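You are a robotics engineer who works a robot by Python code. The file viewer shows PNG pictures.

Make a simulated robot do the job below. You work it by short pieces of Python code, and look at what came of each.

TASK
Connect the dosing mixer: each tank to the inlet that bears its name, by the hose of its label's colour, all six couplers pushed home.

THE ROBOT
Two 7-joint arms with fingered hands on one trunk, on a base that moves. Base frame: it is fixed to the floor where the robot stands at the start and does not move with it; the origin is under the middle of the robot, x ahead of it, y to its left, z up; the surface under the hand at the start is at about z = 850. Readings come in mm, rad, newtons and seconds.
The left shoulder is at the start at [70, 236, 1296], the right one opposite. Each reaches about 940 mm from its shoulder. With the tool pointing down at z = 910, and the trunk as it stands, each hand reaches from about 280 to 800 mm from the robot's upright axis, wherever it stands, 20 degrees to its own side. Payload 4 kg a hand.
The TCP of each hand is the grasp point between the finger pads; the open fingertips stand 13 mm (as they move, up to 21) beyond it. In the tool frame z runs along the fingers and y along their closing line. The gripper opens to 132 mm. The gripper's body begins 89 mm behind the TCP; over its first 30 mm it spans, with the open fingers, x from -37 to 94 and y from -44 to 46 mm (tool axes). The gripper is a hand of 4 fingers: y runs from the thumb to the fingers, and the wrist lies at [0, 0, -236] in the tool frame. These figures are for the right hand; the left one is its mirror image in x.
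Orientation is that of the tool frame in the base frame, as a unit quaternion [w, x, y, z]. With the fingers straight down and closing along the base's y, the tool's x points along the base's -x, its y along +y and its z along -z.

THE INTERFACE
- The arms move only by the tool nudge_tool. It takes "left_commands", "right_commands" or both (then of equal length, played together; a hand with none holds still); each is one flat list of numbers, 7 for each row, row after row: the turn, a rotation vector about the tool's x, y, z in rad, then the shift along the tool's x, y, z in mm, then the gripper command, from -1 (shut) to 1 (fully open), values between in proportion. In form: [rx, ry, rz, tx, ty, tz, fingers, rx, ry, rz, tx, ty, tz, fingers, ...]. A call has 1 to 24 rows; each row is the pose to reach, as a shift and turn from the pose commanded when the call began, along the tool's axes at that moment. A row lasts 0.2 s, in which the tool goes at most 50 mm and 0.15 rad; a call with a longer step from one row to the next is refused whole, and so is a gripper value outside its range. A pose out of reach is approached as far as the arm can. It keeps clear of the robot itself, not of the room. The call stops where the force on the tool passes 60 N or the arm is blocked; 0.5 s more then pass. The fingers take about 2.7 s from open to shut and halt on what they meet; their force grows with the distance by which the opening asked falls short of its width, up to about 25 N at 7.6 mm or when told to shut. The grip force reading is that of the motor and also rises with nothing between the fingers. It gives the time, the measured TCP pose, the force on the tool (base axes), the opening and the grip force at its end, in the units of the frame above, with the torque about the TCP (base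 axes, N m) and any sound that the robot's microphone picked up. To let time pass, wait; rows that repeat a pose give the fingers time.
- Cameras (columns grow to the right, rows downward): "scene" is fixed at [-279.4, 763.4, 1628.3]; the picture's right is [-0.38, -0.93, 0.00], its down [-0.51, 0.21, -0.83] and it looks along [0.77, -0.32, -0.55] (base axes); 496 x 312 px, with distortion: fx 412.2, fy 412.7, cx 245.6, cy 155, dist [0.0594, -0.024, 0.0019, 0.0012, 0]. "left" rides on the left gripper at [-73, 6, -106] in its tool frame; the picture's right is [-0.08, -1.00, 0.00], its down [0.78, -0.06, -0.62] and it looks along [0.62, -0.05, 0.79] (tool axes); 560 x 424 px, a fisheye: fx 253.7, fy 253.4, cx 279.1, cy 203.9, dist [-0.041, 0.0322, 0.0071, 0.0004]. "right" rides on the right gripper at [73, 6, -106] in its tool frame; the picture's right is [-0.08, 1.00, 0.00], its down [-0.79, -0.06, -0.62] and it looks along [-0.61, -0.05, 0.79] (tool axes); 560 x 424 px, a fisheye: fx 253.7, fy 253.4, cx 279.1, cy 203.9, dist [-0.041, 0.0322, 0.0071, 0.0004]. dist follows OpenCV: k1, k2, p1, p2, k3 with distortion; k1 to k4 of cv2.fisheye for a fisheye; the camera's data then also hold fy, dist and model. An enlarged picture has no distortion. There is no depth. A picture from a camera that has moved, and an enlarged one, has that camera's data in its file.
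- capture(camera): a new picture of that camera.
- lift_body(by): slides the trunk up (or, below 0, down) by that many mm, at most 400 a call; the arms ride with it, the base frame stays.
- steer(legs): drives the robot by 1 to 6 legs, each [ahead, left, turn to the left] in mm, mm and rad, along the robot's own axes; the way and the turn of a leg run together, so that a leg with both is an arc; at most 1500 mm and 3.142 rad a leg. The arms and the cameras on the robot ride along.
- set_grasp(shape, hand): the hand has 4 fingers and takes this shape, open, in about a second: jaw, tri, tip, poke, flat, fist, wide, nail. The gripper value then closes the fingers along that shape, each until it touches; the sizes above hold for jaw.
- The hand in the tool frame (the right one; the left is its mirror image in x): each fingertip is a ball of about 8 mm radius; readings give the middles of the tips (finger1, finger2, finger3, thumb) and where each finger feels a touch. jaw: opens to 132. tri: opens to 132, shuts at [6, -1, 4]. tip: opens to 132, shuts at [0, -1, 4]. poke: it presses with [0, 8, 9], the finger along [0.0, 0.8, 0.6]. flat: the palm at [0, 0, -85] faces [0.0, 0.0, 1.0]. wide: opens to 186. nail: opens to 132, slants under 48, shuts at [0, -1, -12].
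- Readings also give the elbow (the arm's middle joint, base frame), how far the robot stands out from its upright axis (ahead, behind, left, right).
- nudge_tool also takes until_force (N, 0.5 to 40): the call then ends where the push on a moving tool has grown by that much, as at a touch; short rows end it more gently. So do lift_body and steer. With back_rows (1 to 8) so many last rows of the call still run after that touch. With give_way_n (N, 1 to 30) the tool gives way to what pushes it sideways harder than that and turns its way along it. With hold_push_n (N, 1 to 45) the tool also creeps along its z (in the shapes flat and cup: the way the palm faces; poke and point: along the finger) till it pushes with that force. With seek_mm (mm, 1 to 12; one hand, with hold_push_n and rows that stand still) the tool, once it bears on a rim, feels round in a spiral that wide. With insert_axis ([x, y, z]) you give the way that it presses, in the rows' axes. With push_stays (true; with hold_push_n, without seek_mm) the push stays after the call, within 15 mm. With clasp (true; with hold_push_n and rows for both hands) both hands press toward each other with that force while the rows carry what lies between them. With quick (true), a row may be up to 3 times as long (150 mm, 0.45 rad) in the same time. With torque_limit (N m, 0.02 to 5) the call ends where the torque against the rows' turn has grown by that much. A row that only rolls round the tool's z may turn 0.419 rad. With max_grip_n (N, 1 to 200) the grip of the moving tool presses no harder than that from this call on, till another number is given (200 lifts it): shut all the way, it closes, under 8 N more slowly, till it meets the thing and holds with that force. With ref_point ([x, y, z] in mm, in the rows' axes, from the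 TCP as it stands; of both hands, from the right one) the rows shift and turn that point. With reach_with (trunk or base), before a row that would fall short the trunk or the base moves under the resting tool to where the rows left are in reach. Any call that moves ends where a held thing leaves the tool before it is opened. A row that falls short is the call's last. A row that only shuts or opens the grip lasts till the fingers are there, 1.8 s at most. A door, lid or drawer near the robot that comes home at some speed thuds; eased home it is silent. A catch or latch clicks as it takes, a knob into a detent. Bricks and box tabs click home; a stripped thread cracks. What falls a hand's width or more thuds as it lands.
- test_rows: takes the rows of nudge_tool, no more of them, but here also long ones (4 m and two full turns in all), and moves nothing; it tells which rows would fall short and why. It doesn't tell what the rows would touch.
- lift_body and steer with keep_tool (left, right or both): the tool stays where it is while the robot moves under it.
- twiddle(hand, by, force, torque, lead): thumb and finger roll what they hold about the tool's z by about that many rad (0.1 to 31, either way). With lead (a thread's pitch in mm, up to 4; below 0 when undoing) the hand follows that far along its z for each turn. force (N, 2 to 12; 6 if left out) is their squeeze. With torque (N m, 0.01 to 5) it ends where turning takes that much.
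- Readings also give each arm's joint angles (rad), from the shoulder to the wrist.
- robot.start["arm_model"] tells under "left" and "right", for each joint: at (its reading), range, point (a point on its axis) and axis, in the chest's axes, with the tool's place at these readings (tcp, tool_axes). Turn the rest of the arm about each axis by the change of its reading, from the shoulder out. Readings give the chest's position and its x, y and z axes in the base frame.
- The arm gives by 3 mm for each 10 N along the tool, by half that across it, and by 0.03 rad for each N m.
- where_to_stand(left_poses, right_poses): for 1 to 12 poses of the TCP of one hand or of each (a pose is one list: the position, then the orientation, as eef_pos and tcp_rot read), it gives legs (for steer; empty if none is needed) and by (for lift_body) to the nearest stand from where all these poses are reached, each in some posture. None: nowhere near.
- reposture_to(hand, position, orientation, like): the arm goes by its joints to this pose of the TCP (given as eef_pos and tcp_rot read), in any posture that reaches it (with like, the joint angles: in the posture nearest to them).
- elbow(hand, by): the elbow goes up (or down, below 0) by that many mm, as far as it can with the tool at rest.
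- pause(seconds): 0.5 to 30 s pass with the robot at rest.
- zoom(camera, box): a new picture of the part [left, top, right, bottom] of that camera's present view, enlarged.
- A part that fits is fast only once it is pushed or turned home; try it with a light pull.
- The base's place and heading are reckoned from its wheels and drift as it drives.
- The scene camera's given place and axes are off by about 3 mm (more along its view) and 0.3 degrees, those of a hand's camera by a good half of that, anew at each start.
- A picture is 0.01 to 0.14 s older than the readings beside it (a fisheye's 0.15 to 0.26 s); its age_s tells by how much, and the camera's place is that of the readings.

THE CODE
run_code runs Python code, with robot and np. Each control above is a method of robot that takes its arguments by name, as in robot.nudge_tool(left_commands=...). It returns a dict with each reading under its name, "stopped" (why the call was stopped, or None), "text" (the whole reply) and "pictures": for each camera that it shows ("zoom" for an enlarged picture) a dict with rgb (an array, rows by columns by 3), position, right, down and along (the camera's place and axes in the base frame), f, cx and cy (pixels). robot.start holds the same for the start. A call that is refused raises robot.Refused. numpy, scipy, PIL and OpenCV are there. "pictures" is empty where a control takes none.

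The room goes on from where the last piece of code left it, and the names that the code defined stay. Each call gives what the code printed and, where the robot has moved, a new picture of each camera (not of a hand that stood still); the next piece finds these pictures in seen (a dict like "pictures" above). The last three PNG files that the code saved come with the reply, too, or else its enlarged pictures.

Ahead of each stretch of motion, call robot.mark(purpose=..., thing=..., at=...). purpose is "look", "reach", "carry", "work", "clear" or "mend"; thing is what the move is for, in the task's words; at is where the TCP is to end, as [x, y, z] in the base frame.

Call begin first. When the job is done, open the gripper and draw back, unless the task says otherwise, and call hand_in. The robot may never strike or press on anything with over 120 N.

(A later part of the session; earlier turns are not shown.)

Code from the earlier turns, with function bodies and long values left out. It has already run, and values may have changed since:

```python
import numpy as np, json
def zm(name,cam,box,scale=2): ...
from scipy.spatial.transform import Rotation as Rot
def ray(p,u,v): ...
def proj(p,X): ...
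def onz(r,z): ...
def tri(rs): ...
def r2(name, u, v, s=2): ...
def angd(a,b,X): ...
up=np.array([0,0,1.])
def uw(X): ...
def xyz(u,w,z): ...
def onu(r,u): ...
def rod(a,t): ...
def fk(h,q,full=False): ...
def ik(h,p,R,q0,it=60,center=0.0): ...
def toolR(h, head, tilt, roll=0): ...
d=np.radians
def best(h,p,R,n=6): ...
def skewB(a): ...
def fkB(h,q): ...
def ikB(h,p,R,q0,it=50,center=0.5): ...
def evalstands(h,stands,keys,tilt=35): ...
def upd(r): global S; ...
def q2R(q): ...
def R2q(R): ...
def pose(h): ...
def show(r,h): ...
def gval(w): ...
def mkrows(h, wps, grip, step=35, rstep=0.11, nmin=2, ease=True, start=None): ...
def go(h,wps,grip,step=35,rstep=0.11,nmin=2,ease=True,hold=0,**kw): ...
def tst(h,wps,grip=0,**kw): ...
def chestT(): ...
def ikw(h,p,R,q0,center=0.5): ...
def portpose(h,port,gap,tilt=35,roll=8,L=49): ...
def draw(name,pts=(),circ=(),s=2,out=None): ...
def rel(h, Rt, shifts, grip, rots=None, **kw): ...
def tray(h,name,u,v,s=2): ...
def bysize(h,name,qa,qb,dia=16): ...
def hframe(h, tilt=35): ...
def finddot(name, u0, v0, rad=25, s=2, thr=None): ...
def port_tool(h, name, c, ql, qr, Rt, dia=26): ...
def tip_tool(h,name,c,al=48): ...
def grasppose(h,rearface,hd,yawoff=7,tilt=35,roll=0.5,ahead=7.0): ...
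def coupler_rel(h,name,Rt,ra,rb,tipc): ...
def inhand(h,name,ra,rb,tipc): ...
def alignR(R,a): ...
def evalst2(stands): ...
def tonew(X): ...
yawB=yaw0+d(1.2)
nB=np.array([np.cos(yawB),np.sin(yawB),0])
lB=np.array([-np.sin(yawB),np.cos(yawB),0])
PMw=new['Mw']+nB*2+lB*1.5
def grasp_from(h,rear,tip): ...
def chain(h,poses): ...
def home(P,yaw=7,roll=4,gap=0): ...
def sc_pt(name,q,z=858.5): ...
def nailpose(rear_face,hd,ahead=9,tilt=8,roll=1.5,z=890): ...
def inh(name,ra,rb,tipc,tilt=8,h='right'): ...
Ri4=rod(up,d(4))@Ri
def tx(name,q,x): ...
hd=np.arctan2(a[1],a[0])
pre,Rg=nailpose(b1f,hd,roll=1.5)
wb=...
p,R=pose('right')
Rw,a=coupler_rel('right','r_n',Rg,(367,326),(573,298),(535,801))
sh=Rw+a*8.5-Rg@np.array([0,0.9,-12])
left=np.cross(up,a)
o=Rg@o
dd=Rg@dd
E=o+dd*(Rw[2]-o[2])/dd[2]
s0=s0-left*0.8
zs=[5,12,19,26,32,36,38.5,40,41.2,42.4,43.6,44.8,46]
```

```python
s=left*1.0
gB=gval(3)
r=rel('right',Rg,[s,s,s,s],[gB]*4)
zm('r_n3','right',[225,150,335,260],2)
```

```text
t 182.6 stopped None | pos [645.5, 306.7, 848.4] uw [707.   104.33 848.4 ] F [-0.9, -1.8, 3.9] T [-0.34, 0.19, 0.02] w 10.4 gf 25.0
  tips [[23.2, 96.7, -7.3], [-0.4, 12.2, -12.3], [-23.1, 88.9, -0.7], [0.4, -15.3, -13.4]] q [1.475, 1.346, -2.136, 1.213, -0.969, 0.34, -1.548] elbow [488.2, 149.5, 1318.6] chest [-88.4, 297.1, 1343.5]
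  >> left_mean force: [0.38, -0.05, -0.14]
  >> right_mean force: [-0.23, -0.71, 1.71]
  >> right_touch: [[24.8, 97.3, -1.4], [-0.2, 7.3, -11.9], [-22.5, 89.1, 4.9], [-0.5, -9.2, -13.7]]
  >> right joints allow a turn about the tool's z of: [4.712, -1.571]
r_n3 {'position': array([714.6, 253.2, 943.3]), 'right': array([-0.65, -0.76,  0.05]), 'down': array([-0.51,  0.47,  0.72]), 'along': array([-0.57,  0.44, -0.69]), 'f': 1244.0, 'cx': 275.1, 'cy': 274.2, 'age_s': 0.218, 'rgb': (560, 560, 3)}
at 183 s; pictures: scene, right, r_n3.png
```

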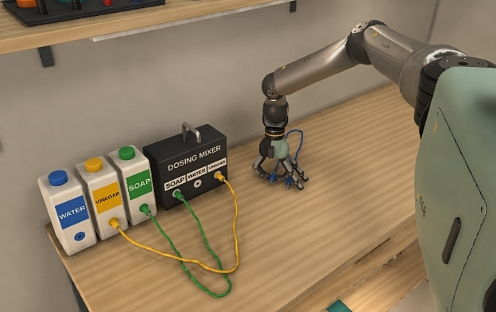

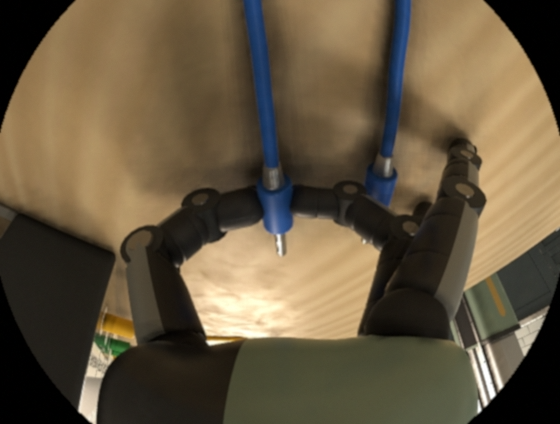

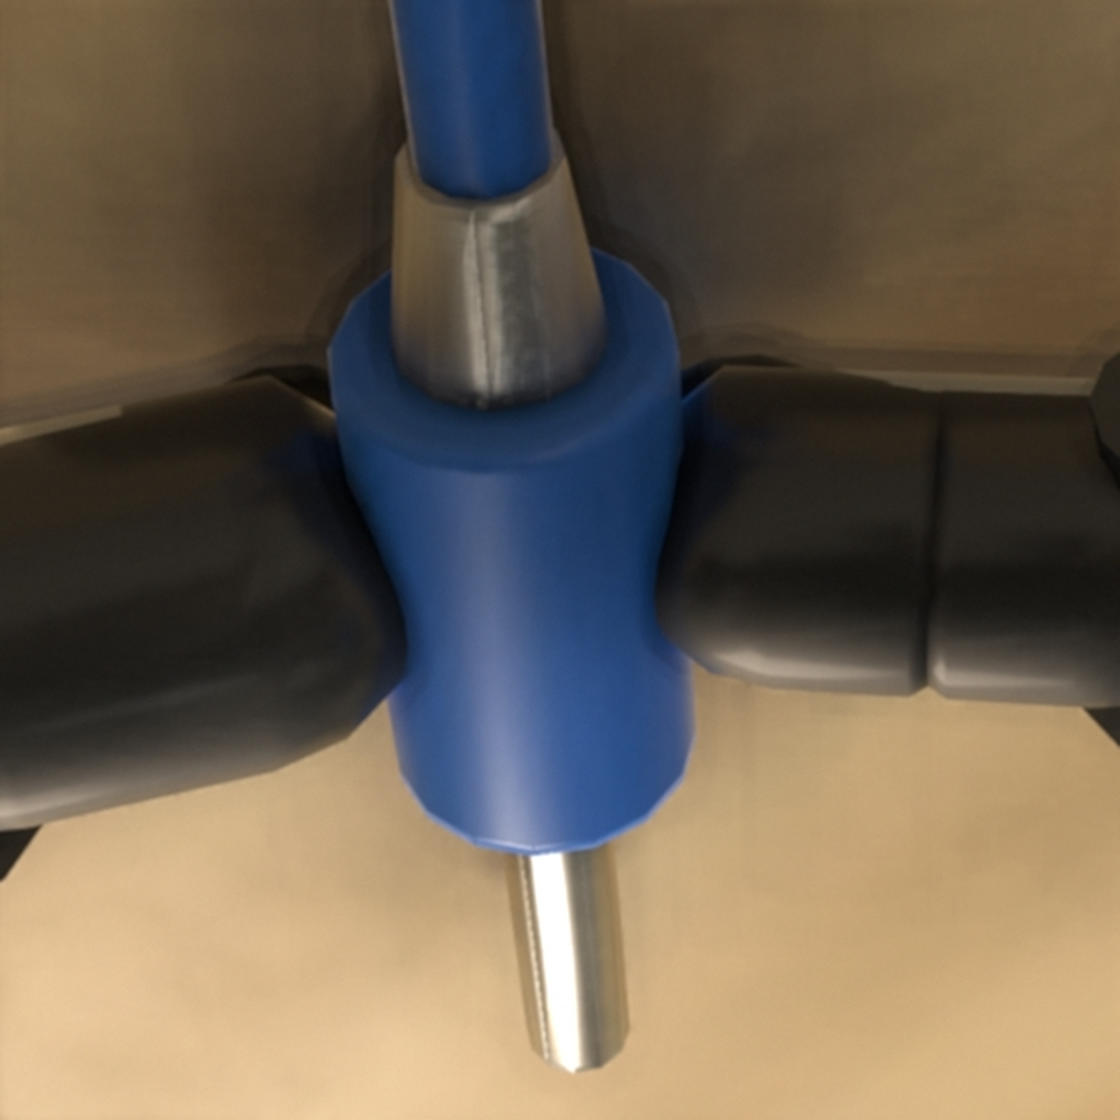

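```python
TT,aT=inh('r_n3',(328,370),(678,345),(580,1040))
Ri=alignR(toolR('right',yawB,d(8),d(21)),aT)
P=PMw;tgt=P-nB*19-Ri@TT;print(tgt,uw(tgt),uw(P))
p,R=pose('right')
w1=(p+up*24+a*6,R)
w2=(xyz(640,195,915),toolR('right',hd-d(25),d(8),d(5)))
w3=(xyz(630,295,920),toolR('right',yawB+d(45),d(8),d(13)))
w4=(tgt-nB*42+up*10,rod(up,d(6))@Ri)
wb=[w1,w2,w3,w4,(tgt,Ri)]
r=tst('right',wb,gB,step=35,rstep=0.115)
chain('right',[w2,w3,(tgt,Ri),(tgt+nB*45,Ri)])
```

```text
rel. pads: rear [-10.21   0.49   0.56] tip [42.49  0.21  0.86] yaw(y) -0.3 pitch 0.3
[591.47 533.55 887.66] [721.73 337.06 887.66] [781.62 332.97 899.5 ]
23 rows: every row is in reach
right fingertips at the last pose, as now bent (base frame): [[542.0, 610.0, 927.0], [588.0, 539.0, 904.0], [589.0, 617.0, 925.0], [596.0, 514.0, 896.0]]
every row is in reach
right fingertips at the last pose, as now bent (base frame): [[585.0, 624.0, 928.0], [631.0, 552.0, 904.0], [632.0, 630.0, 925.0], [639.0, 527.0, 896.0]]
at 183 s; pictures: scene
```

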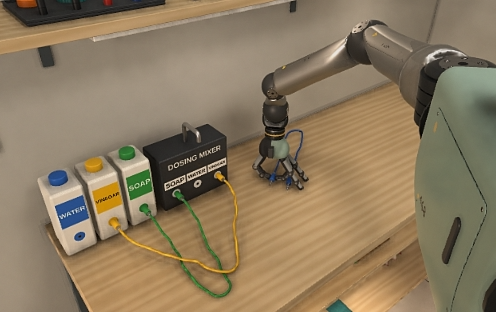

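```python
wb[0]=(p+up*30+a*6,R)
robot.mark(purpose='carry',thing='blue hose coupler to the mixer WATER inlet',at=[float(x) for x in tgt])
r=go('right',wb,gB,step=35,rstep=0.115)
zm('r_i','right',[225,165,335,275],2)
```

```text
t 188.3 stopped None | pos [591.4, 532.8, 887.3] uw [721.45 336.36 887.3 ] F [-0.8, -0.1, 0.5] T [0.01, -0.01, 0.04] w 10.1 gf 23.8
  tips [[22.9, 88.9, -1.4], [-0.4, 12.2, -12.3], [-23.1, 88.9, -0.7], [0.4, -15.3, -13.4]] q [1.419, 1.279, -1.925, 1.566, -0.672, 0.026, 1.033] elbow [491.0, 176.7, 1313.2] chest [-89.0, 298.8, 1344.0]
  >> right_touch: [-, [0.0, 6.9, -12.4], -, [0.4, -9.1, -13.1]]
  >> right joints allow a turn about the tool's z of: [1.92, -4.189]
r_i {'position': array([514.8, 477.9, 976.7]), 'right': array([-0.21,  0.9 ,  0.37]), 'down': array([ 0.75, -0.1 ,  0.66]), 'along': array([ 0.63,  0.42, -0.66]), 'f': 1231.6, 'cx': 275.1, 'cy': 195.4, 'age_s': 0.216, 'rgb': (560, 560, 3)}
at 188 s; pictures: scene, right, r_i.png
```

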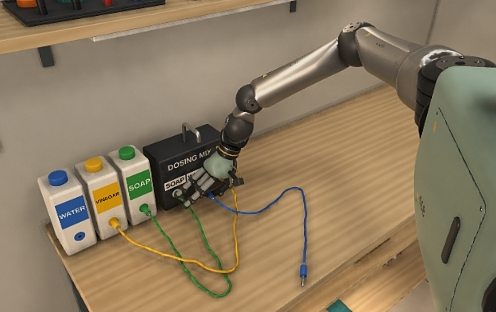

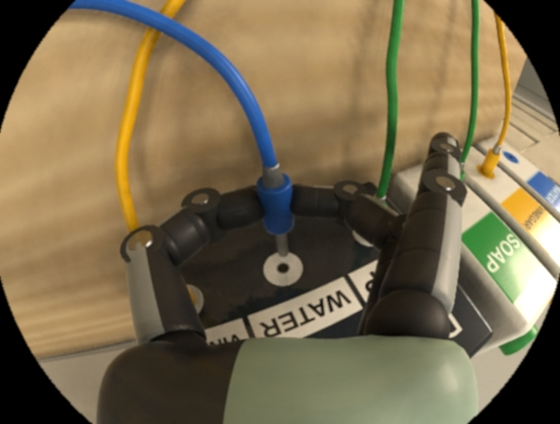

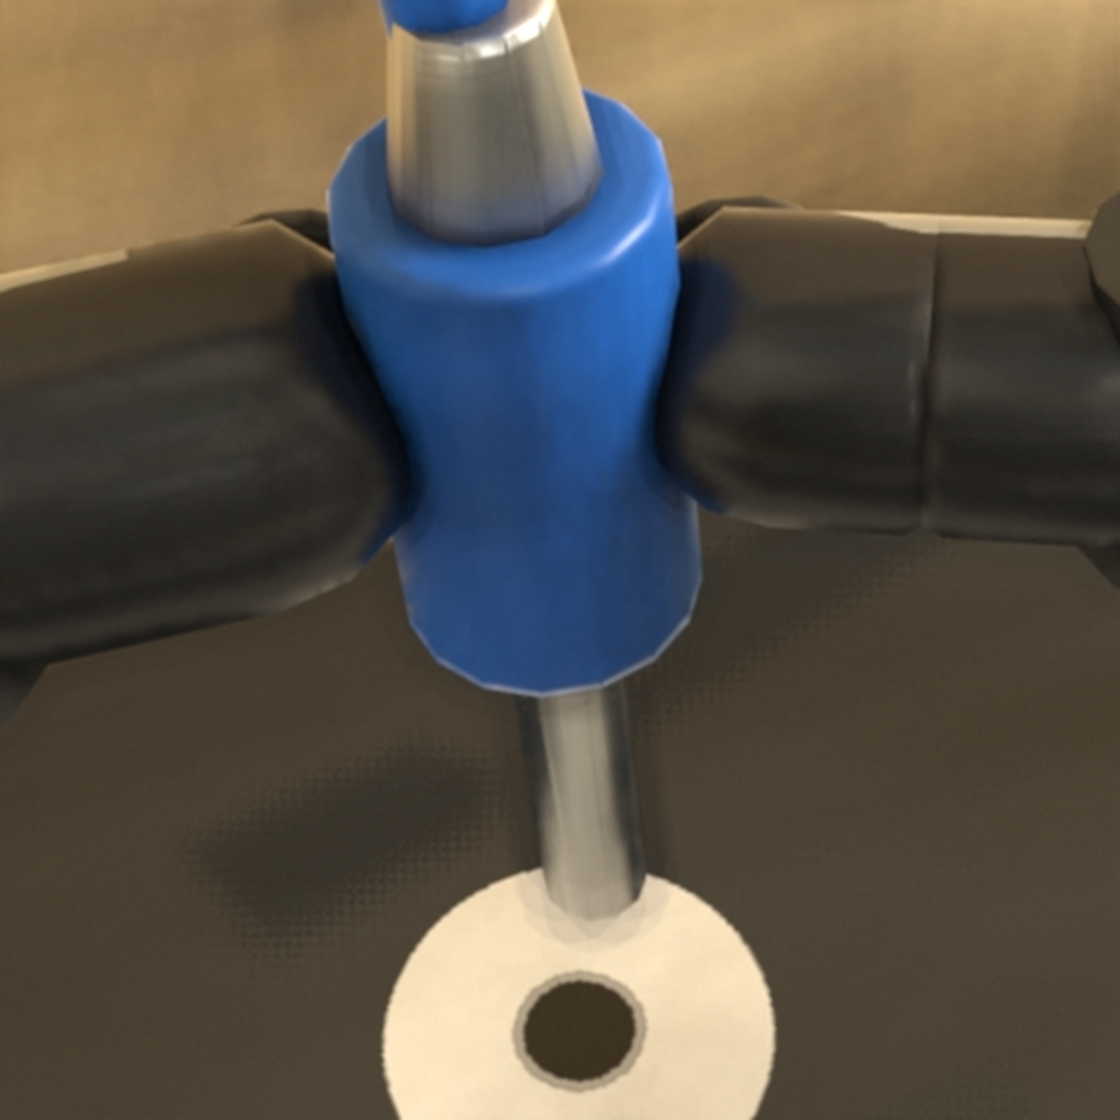

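```python
TT,aT=inh('r_i',(327,208),(671,180),(596,888))
for dia in (26,25.4,25):
    Pt=port_tool('right','r_i',(580,1031),(383,1045),(776,1018),Ri,dia)
    dv=Ri@(Pt-TT);print(dia,'ahead',dv@nB,'left',dv@lB,'up',dv[2],' hole uw',uw(pose('right')[0]+Ri@Pt))
v=Ri@aT;print('axis',np.degrees(v@lB),np.degrees(v[2]))
zm('s_m','scene',[150,150,250,225],2)
```

```text
rel. pads: rear [-10.     0.27  -0.2 ] tip [42.67  1.14  1.52] yaw(y) 0.9 pitch 1.9
26 ahead 22.42240157082484 left -0.8355979170281524 up -4.142511144839438  hole uw [784.94 332.07 895.94]
25.4 ahead 19.061934940913204 left -1.3654300159349742 up -2.287355612537154  hole uw [781.58 331.54 897.8 ]
25 ahead 16.821623854305457 left -1.7186514152061894 up -1.0505852576689638  hole uw [779.34 331.19 899.03]
axis 0.6035108221478275 1.895009285131006
s_m {'position': array([-279.4,  763.4, 1628.3]), 'right': array([-0.38, -0.93,  0.  ]), 'down': array([-0.51,  0.21, -0.83]), 'along': array([ 0.77, -0.32, -0.55]), 'f': 1718.2, 'cx': 437.6, 'cy': 20.8, 'age_s': 0.088, 'rgb': (312, 496, 3)}
at 189 s; pictures: s_m.png
```

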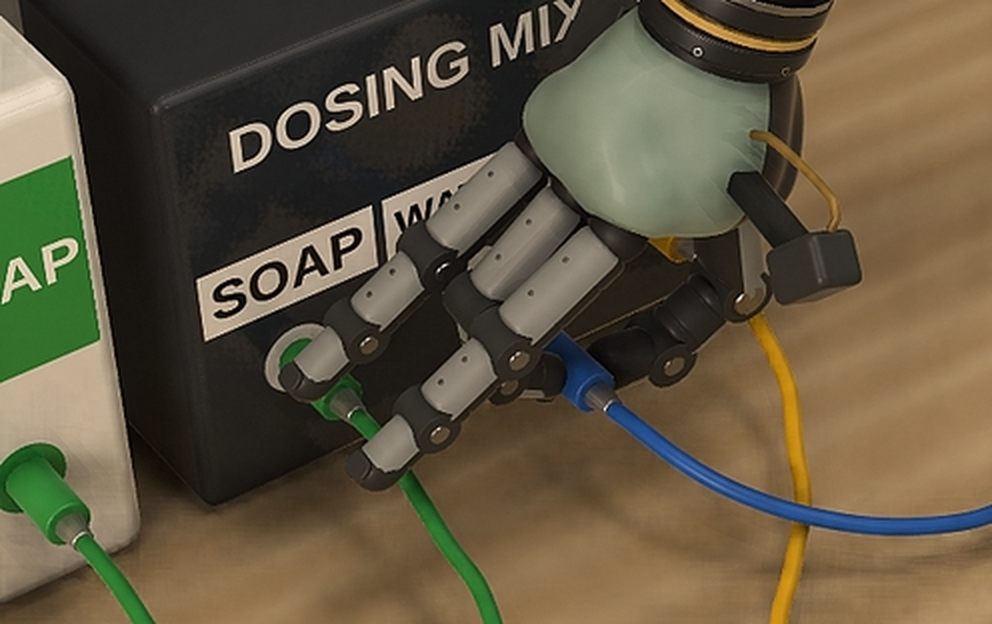

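```python
Rn=alignR(toolR('right',yawB,d(8),d(17)),aT)
rv=Rot.from_matrix(Rn@Ri.T).as_rotvec();print(np.degrees(rv))
off=-lB*1.5-up*1.2+Ri@TT-Rn@TT;print(off)
robot.mark(purpose='work',thing='blue coupler into the mixer WATER inlet',at=[float(x) for x in pose('right')[0]+off+nB*25])
ds=[3,7,11,14.5,17.5,20,22.5,25,27,29,31]
fr=[min(1,(i+1)/3) for i in range(len(ds))]
r=rel('right',Ri,[off*f+nB*x for f,x in zip(fr,ds)],gB,rots=[rv*f for f in fr],until_force=9)
Ri=Rn
zm('r_i2','right',[225,165,335,275],2)
```

```text
[-4.38  0.62 -0.67]
[ 0.2  -1.9  -0.08]
t 191.7 stopped None | pos [619.3, 540.7, 887.4] uw [750.44 335.75 887.4 ] F [-6.1, -1.5, 0.3] T [0.0, -0.07, 0.06] w 10.1 gf 23.6
  tips [[22.9, 88.9, -1.4], [-0.4, 12.2, -12.3], [-23.1, 88.9, -0.7], [0.4, -15.3, -13.4]] q [1.442, 1.175, -1.918, 1.389, -0.791, 0.105, 1.019] elbow [492.4, 213.1, 1314.5] chest [-89.2, 299.1, 1344.8]
  >> right_touch: [-, [-0.3, 7.8, -12.3], [-30.6, 88.7, 0.8], [-0.3, -9.0, -12.8]]
  >> right joints allow a turn about the tool's z of: [2.094, -4.189]
r_i2 {'position': array([543.8, 493.6, 982.4]), 'right': array([-0.19,  0.93,  0.3 ]), 'down': array([ 0.76, -0.06,  0.65]), 'along': array([ 0.62,  0.35, -0.7 ]), 'f': 1231.6, 'cx': 275.1, 'cy': 195.4, 'age_s': 0.211, 'rgb': (560, 560, 3)}
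at 192 s; pictures: scene, right, r_i2.png
```

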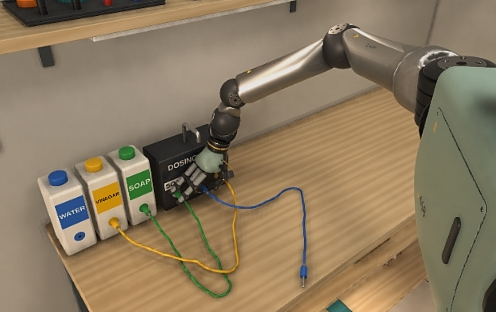

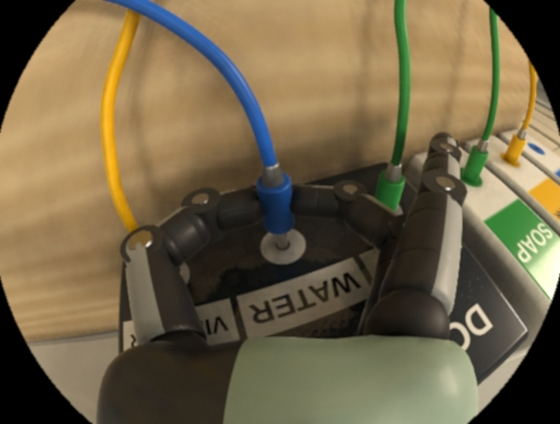

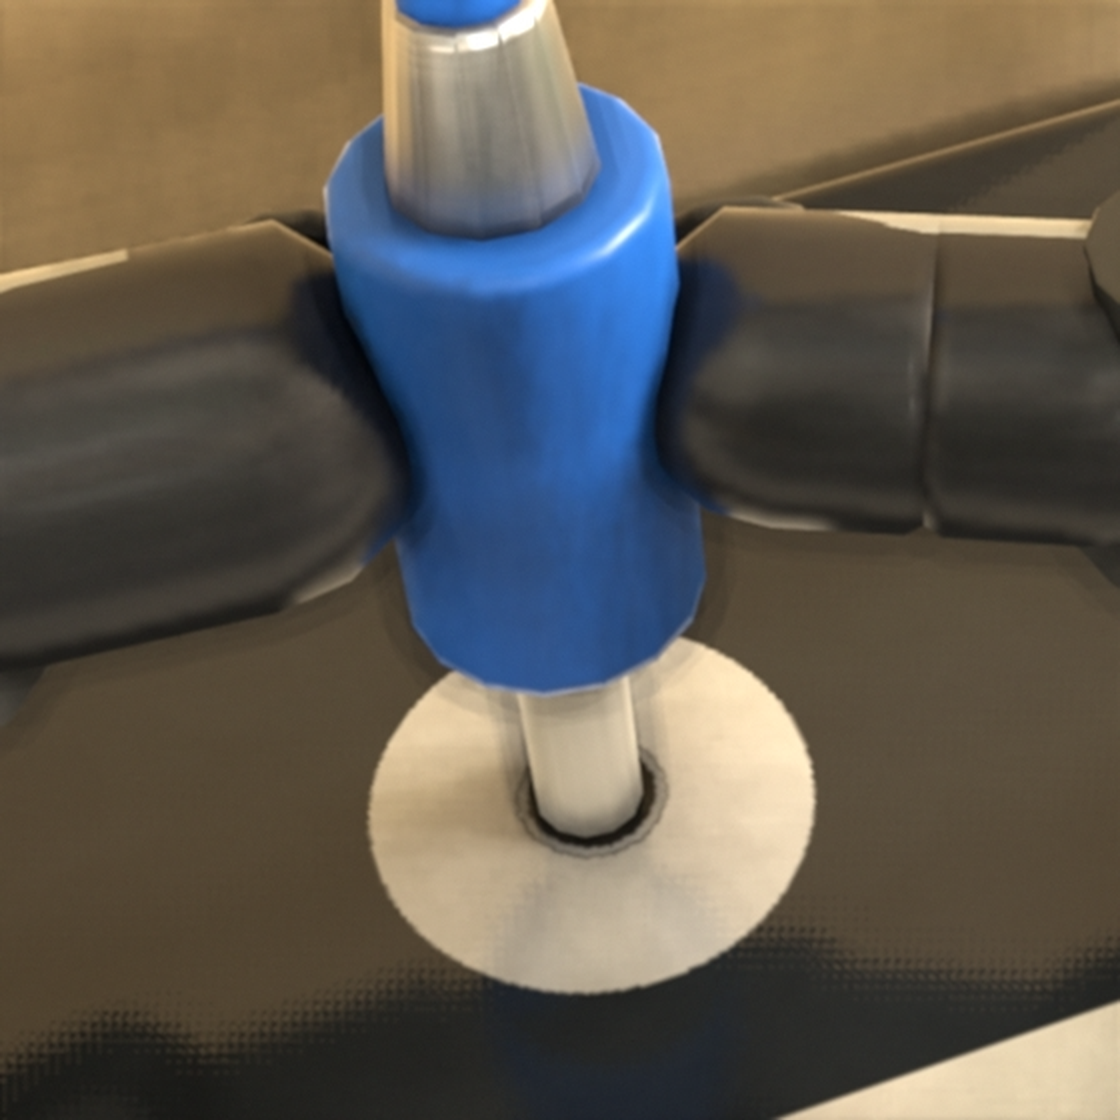

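```python
robot.mark(purpose='work',thing='blue coupler in the WATER inlet: shift the pinch to its rear cone',at=[float(x) for x in pose('right')[0]-nB*17])
s1=-nB*2.5
s2=-nB*19.0
r=rel('right',Ri,[s1,s1,(s1+s2)/2,s2],[gB,gval(21),gval(21),gval(21)],rots=[up*0,up*0,up*d(2),up*d(4)])
Ri4=rod(up,d(4))@Ri
zm('r_i4','right',[225,150,335,260],2)
```

```text
t 193.7 stopped None | pos [604.2, 535.4, 889.0] uw [734.45 335.1  889.  ] F [0.3, 0.8, 0.0] T [0.0, 0.02, 0.02] w 20.2 gf 0.1
  tips [[22.6, 96.2, -6.5], [0.1, 17.7, -10.9], [-23.6, 95.7, -6.9], [0.3, -20.9, -13.3]] q [1.445, 1.204, -1.918, 1.452, -0.792, 0.091, 0.972] elbow [493.0, 203.1, 1316.8] chest [-89.6, 298.6, 1344.0]
  >> right joints allow a turn about the tool's z of: [2.094, -4.189]
r_i4 {'position': array([531.4, 483.7, 982.8]), 'right': array([-0.26,  0.92,  0.3 ]), 'down': array([ 0.76, -0.  ,  0.65]), 'along': array([ 0.6,  0.4, -0.7]), 'f': 1244.0, 'cx': 275.1, 'cy': 274.2, 'age_s': 0.206, 'rgb': (560, 560, 3)}
at 194 s; pictures: scene, right, r_i4.png
```

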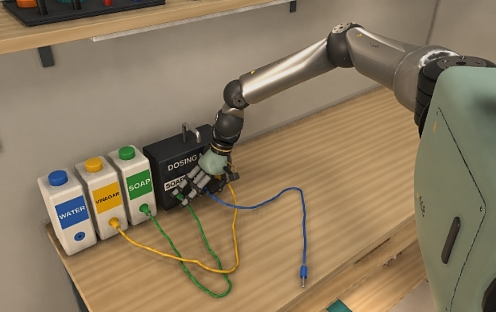

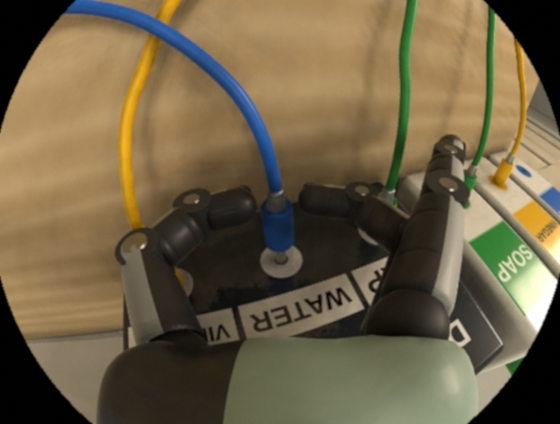

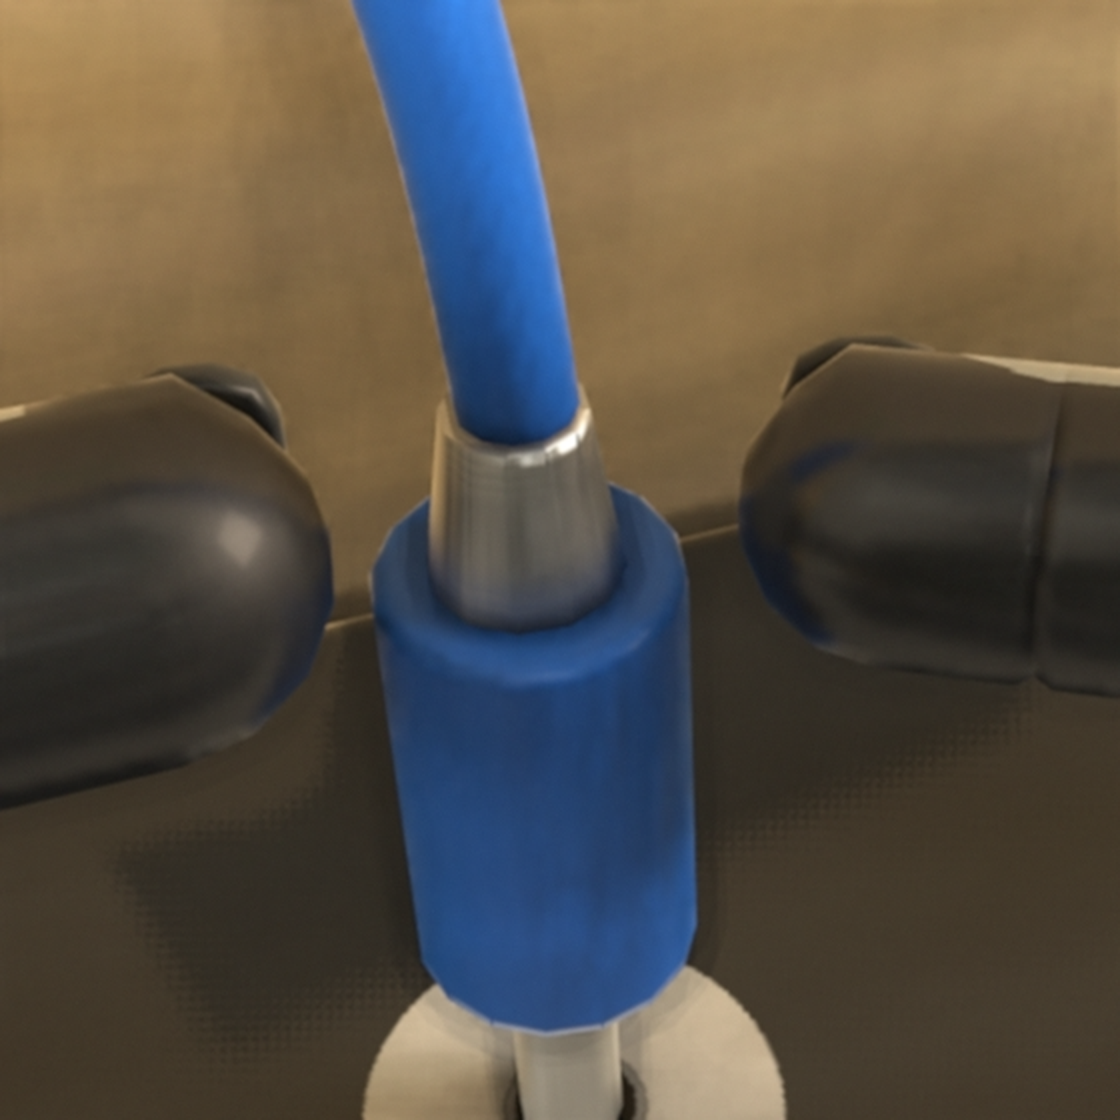

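```python
Rr=bysize('right','r_i4',(371,595),(688,570),15)
pc=np.array([0,0.9,-12.])
dv=Ri4@(Rr-pc);print('rear rel pads: ahead',dv@nB,'left',dv@lB,'up',dv[2])
Ri5=rod(nB,d(3))@Ri4
s=-nB*(6.4-dv@nB)+lB*np.clip(dv@lB,-0.6,0.6)+up*np.clip(dv[2],-0.7,0.7)+Ri4@pc-Ri5@pc;print(s)
r=rel('right',Ri4,[s,s,s],[gval(21),-1,-1],rots=[nB*d(3)]*3)
zm('r_i5','right',[225,150,335,260],2)
```

```text
rear rel pads: ahead 4.539764807658613 left -0.17720621009740553 up -0.3066864847325061
[-1.9  -0.13 -0.15]
t 195.6 stopped None | pos [600.1, 533.8, 887.5] uw [730.06 334.77 887.5 ] F [-1.6, -0.8, 0.8] T [-0.02, -0.03, -0.08] w 4.6 gf 25.1
  tips [[23.1, 88.9, -1.2], [-0.2, 8.2, -12.1], [-22.7, 90.4, -2.1], [0.5, -12.3, -13.4]] q [1.422, 1.234, -1.909, 1.47, -0.737, 0.112, 0.963] elbow [490.6, 194.6, 1312.6] chest [-89.8, 298.3, 1344.0]
  >> left_mean force: [0.29, 0.08, -0.07]
  >> right_mean force: [-1.52, -1.03, -0.04]
  >> right_touch: [-, [-0.8, 3.3, -11.8], -, [-4.2, -7.1, -12.4]]
  >> right joints allow a turn about the tool's z of: [2.094, -4.014]
r_i5 {'position': array([530.8, 478.3, 979.5]), 'right': array([-0.25,  0.9 ,  0.35]), 'down': array([ 0.77, -0.04,  0.64]), 'along': array([ 0.59,  0.43, -0.68]), 'f': 1244.0, 'cx': 275.1, 'cy': 274.2, 'age_s': 0.201, 'rgb': (560, 560, 3)}
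at 196 s; pictures: scene, right, r_i5.png
```

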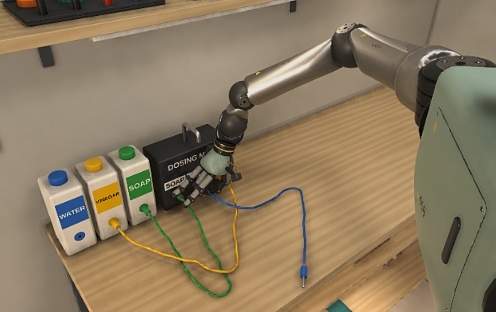

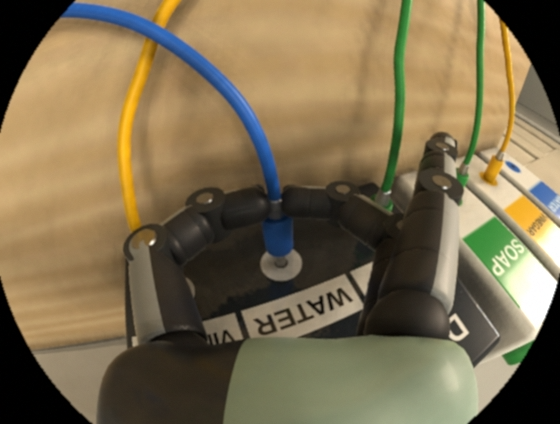

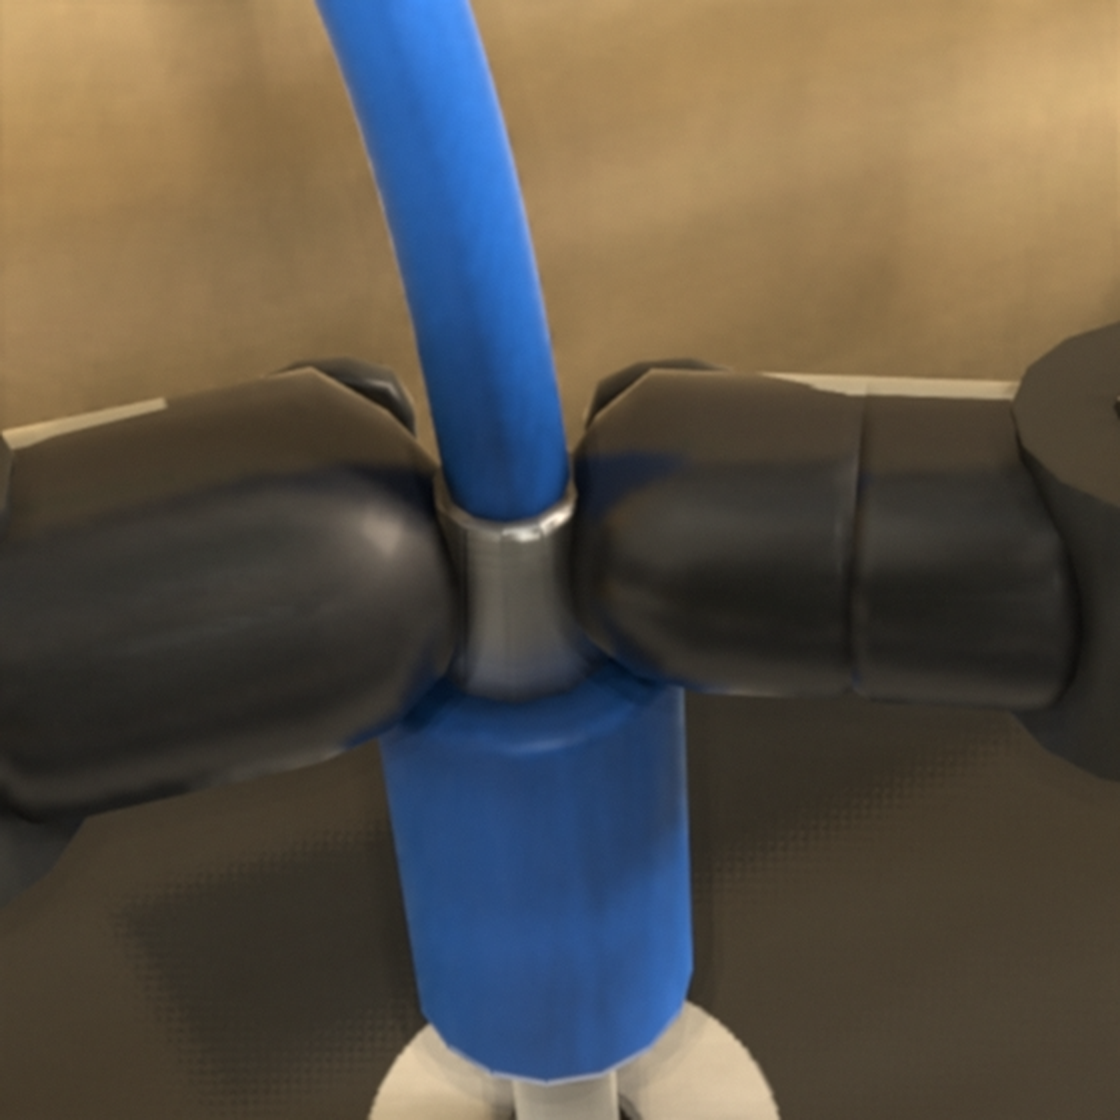

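```python
robot.mark(purpose='work',thing='push the blue coupler home in the mixer WATER inlet',at=[float(x) for x in pose('right')[0]+nB*18])
ds=[3,6,9,12,15,18,21,23.5,26,28,30,32]
r=rel('right',Ri5,[nB*x for x in ds],-1,until_force=21)
zm('r_i6','right',[225,160,335,270],2)
```

```text
t 198.5 stopped stopped in row 12 (right hand): the force on the tool changed by as much as was asked; the commanded pose now lies on the row's line, as far along as the tool got | pos [618.1, 540.3, 888.6] uw [749.18 335.72 888.6 ] F [-9.0, -1.2, 0.7] T [-0.04, -0.1, -0.34] w 2.9 gf 24.8
  tips [[22.8, 86.6, 0.8], [-0.2, 8.2, -12.1], [-23.0, 78.0, 3.4], [0.3, -10.5, -12.5]] q [1.412, 1.196, -1.895, 1.382, -0.75, 0.15, 0.951] elbow [493.5, 206.9, 1311.2] chest [-89.2, 298.2, 1343.9]
  >> right_touch: [-, [-0.9, 4.6, -11.8], -, [-3.0, -6.3, -11.3]]
  >> right joints allow a turn about the tool's z of: [2.094, -4.014]
  >> heard: snap
  >> stopped in row 12 (right hand): the force on the tool changed by as much as was asked; the commanded pose now lies on the row's line, as far along as the tool got
r_i6 {'position': array([546.1, 484.5, 981.6]), 'right': array([-0.24,  0.91,  0.35]), 'down': array([ 0.77, -0.04,  0.64]), 'along': array([ 0.59,  0.42, -0.69]), 'f': 1235.7, 'cx': 274.8, 'cy': 221.7, 'age_s': 0.197, 'rgb': (560, 560, 3)}
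at 199 s; pictures: scene, right, r_i6.png
```

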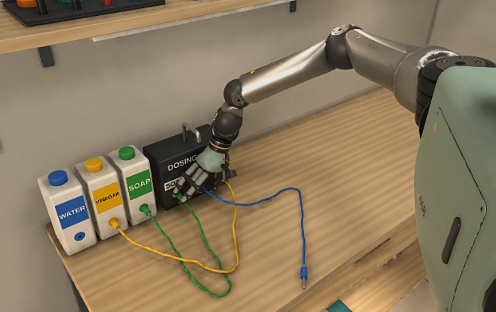

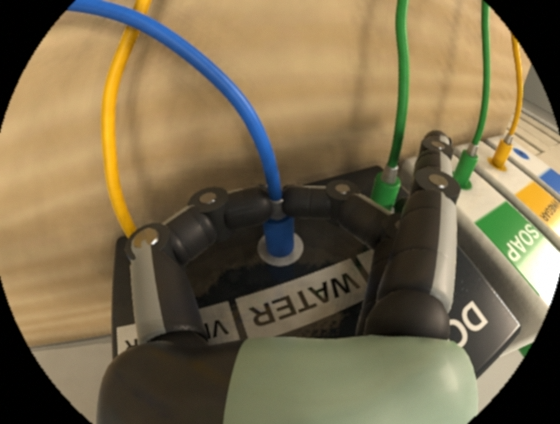

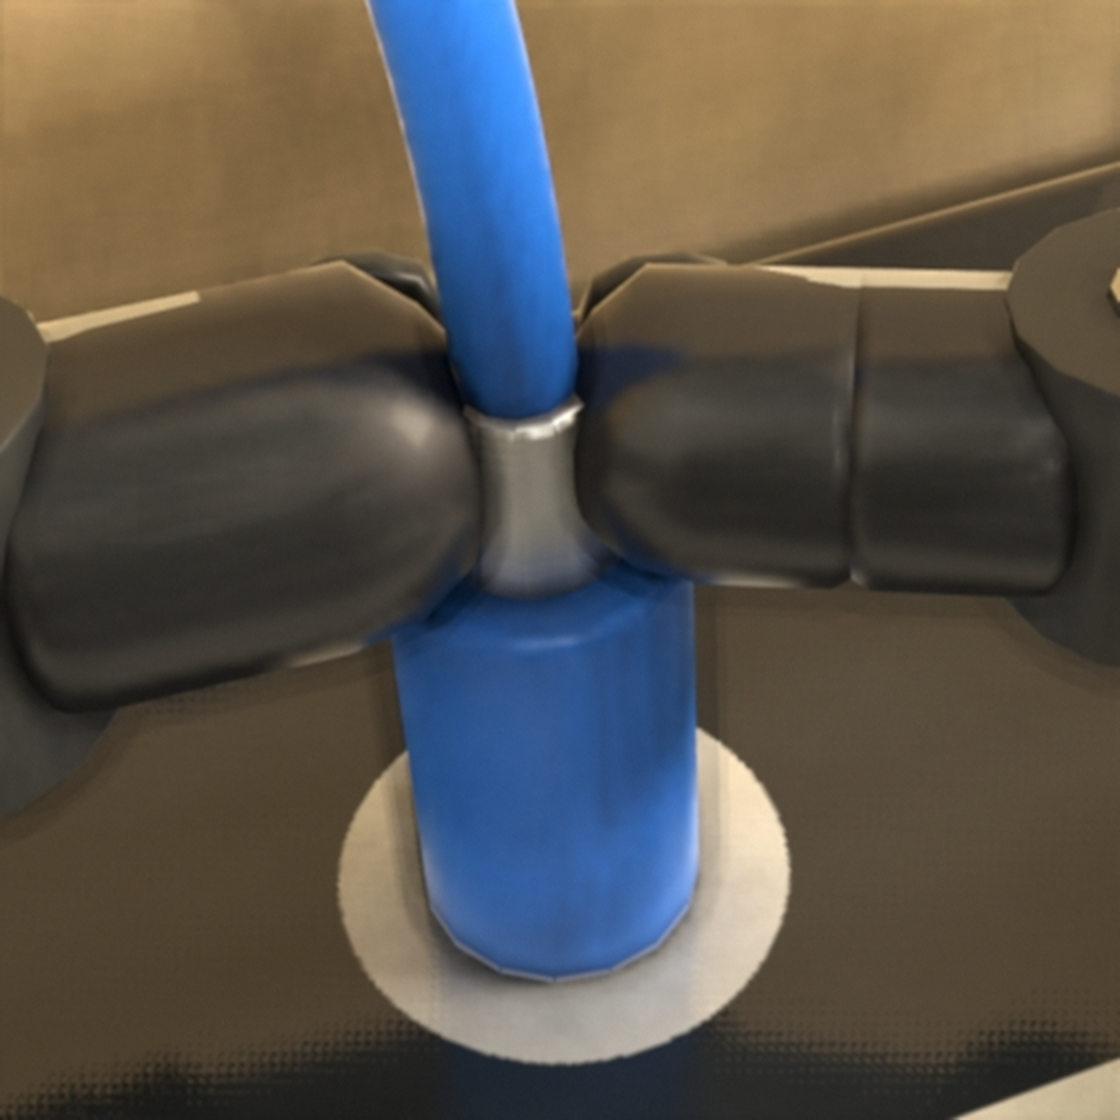

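```python
robot.mark(purpose='work',thing='light pull on the blue coupler in the mixer WATER inlet',at=[float(x) for x in pose('right')[0]])
r=rel('right',Ri5,[-nB*x for x in (3,6,7.5,7.5,7.5)],-1)
zm('r_i7','right',[225,160,335,270],2)
zm('s_b2','scene',[264,250,344,300],2)
```

```text
t 199.6 stopped None | pos [617.8, 540.5, 888.2] uw [748.95 336.   888.2 ] F [7.0, 3.5, 1.6] T [-0.13, 0.08, -0.09] w 2.6 gf 25.0
  tips [[23.8, 86.4, -0.2], [-0.2, 8.2, -12.1], [-23.0, 78.0, 3.4], [0.3, -10.5, -12.5]] q [1.414, 1.21, -1.892, 1.401, -0.747, 0.145, 0.942] elbow [496.7, 201.6, 1312.9] chest [-86.4, 298.3, 1343.6]
  >> left_mean force: [-0.08, 0.33, 0.01]
  >> right_mean force: [5.82, 3.16, 0.6]
  >> right_touch: [-, [-1.1, 3.2, -12.0], -, [-2.2, -5.6, -11.4]]
  >> right joints allow a turn about the tool's z of: [2.094, -4.014]
r_i7 {'position': array([545.8, 484. , 981.3]), 'right': array([-0.24,  0.9 ,  0.35]), 'down': array([ 0.77, -0.04,  0.64]), 'along': array([ 0.59,  0.43, -0.68]), 'f': 1235.7, 'cx': 274.8, 'cy': 221.7, 'age_s': 0.207, 'rgb': (560, 560, 3)}
s_b2 {'position': array([-279.4,  763.4, 1628.3]), 'right': array([-0.38, -0.93,  0.  ]), 'down': array([-0.51,  0.21, -0.83]), 'along': array([ 0.77, -0.32, -0.55]), 'f': 2573.4, 'cx': -113.5, 'cy': -586.1, 'age_s': 0.11, 'rgb': (312, 496, 3)}
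at 200 s; pictures: scene, r_i7.png, s_b2.png
```

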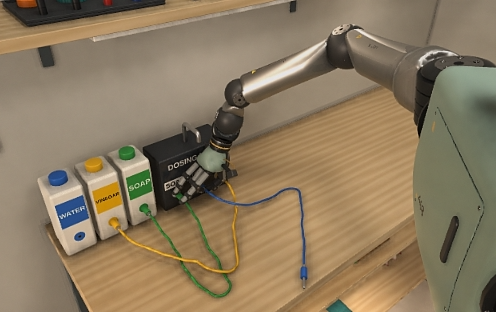

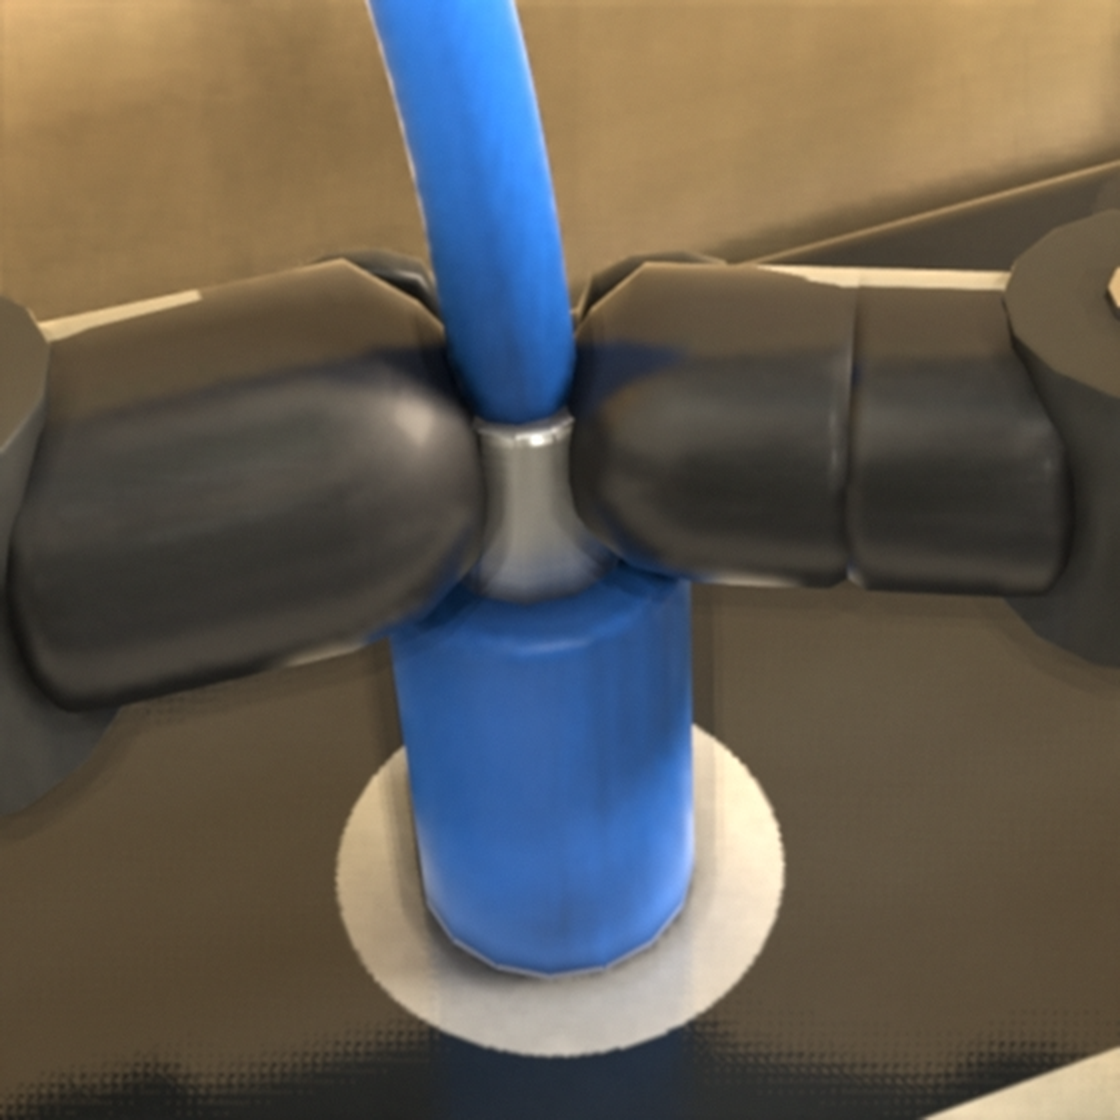

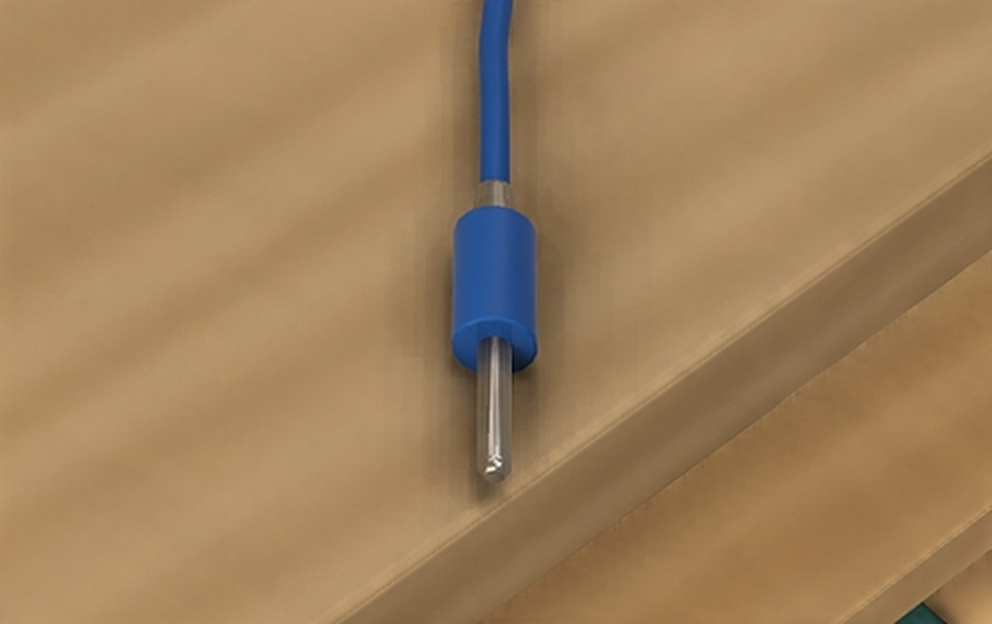

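```python
cr,ff,tp=[sc_pt('s_b2',q) for q in [(494,187),(495,346),(494,470)]]
print([np.round(uw(x),1) for x in (cr,ff,tp)])
a=(tp-cr);a/=np.linalg.norm(a);hd=np.arctan2(a[1],a[0]);print(np.degrees(hd-yawB))
b2f=ff-a*28
pre,Rg=nailpose(b2f,hd,roll=1.5);print(pre,uw(pre))
T2={'b2':(uw(pre)[0],uw(pre)[1],847,np.degrees(hd-yawB),8,1.5),'b2up':(uw(pre)[0],uw(pre)[1],905,np.degrees(hd-yawB),8,1.5),'Tb':(762,672,887,4,8,3),'Tb0':(720,672,887,0,8,3)}
st=[(0,w,h,1344) for w in (309,360,390,420) for h in (42,50)]
sc,qq=evalst2(st)
for s_,c,q in zip(st,sc,qq): print(s_,np.round(c,2),np.round(q[0],2),np.round(q[2],2))
```

```text
[array([395.8, 275.1, 858.5]), array([367.9, 302.3, 858.5]), array([347.6, 322.6, 858.5])]
135.35998982322047
[278.05 387.55 890.  ] [379.31 289.2  890.  ]
(0, 309, 42, 1344) [ 0.23  0.08 -0.33 -0.03] [ 0.87  1.27 -1.57  2.29 -1.06 -0.47 -0.78] [ 1.24 -0.01 -0.06  0.03 -0.   -1.14 -0.88]
(0, 309, 50, 1344) [0.16 0.02 0.14 0.5 ] [ 0.58  1.45 -1.39  2.35 -0.91 -0.49 -0.83] [ 1.15  0.14  0.01  0.18 -0.   -1.19 -0.9 ]
(0, 360, 42, 1344) [0.19 0.04 0.24 0.5 ] [ 0.64  1.43 -1.42  2.33 -0.96 -0.46 -0.95] [ 1.11  0.05 -0.03  0.27 -0.02 -1.24 -0.92]
(0, 360, 50, 1344) [ 0.14 -0.05  0.55  0.47] [ 0.48  1.61 -1.45  2.37 -0.71 -0.47 -1.01] [ 0.84  0.14  0.11  0.75  0.22 -1.46 -1.16]
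(0, 390, 42, 1344) [0.18 0.03 0.47 0.43] [ 0.54  1.53 -1.39  2.34 -0.86 -0.44 -1.05] [ 0.92  0.07  0.02  0.63  0.09 -1.41 -1.06]
(0, 390, 50, 1344) [ 0.14 -0.04  0.51  0.42] [ 0.42  1.69 -1.48  2.37 -0.58 -0.44 -1.12] [ 0.83  0.11  0.15  0.79  0.69 -1.46 -1.63]
(0, 420, 42, 1344) [0.17 0.03 0.51 0.42] [ 0.52  1.62 -1.45  2.34 -0.75 -0.42 -1.16] [ 0.98  0.25 -0.14  0.54 -0.85 -1.27 -0.17]
(0, 420, 50, 1344) [0.15 0.01 0.48 0.36] [ 0.35  1.76 -1.52  2.36 -0.45 -0.41 -1.23] [ 0.74  0.15  0.14  0.93  0.69 -1.53 -1.66]
at 200 s; pictures: none, as the robot has not moved
```

```python
p,R=pose('right')
wb=[(p-nB*6+up*38,R),(xyz(570,310,942),toolR('right',yawB+d(60),d(8),d(8))),(pre+up*20-a*10+nB*25,toolR('right',hd-d(12),d(8),d(1.5))),(pre,Rg)]
r=tst('right',wb,gval(27),step=40,rstep=0.135)
```

```text
21 rows: every row is in reach
right fingertips at the last pose, as now bent (base frame): [[255.0, 296.0, 889.0], [273.0, 375.0, 902.0], [218.0, 324.0, 893.0], [281.0, 392.0, 903.0]]
at 200 s; pictures: scene
```

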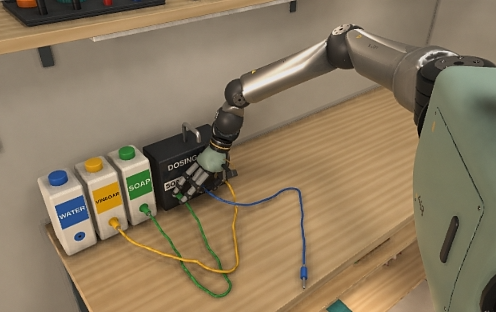

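```python
robot.mark(purpose='clear',thing='blue coupler in the mixer WATER inlet',at=[float(x) for x in wb[0][0]])
r=rel('right',Ri5,[nB*3,nB*3],[-1,gval(20)])
robot.mark(purpose='reach',thing='free coupler of the blue hose',at=[float(x) for x in pre])
p,R=pose('right');wb[0]=(p-nB*6+up*38,R)
r=go('right',wb,lambda f:gval(20 if f<0.3 else 27),step=40,rstep=0.135)
zm('r_n','right',[220,110,340,250],2)
```

```text
t 201.0 stopped None | pos [615.8, 539.5, 888.0] uw [746.74 335.63 888.  ] F [-2.3, 2.1, 1.1] T [-0.15, -0.09, -0.06] w 21.4 gf 0.1
  tips [[22.7, 103.3, -12.0], [0.1, 17.8, -11.2], [-23.6, 100.6, -11.3], [0.2, -21.8, -13.3]] q [1.414, 1.203, -1.892, 1.395, -0.752, 0.148, 0.941] elbow [492.4, 204.0, 1311.6] chest [-90.4, 297.6, 1344.6]
  >> right_touch: [-, -, -, [-2.3, -63.7, -38.4]]
  >> right joints allow a turn about the tool's z of: [2.094, -4.014]
t 205.6 stopped None | pos [277.8, 385.3, 888.7] uw [378.41 287.11 888.7 ] F [-0.5, -0.6, 0.5] T [0.05, 0.03, -0.02] w 24.8 gf 0.0
  tips [[22.7, 103.3, -12.0], [0.3, 20.5, -11.2], [-23.6, 100.6, -11.3], [-0.2, -22.5, -12.5]] q [1.45, 1.285, -2.103, 2.409, -1.016, -0.387, -0.651] elbow [491.9, 170.8, 1315.7] chest [-89.8, 297.8, 1343.0]
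  >> right joints allow a turn about the tool's z of: [3.665, -2.269]
r_n {'position': array([352.6, 343.5, 984.7]), 'right': array([-0.53, -0.85,  0.04]), 'down': array([-0.57,  0.39,  0.72]), 'along': array([-0.62,  0.36, -0.69]), 'f': 952.9, 'cx': 276.0, 'cy': 380.5, 'age_s': 0.208, 'rgb': (560, 560, 3)}
at 206 s; pictures: scene, right, r_n.png
```

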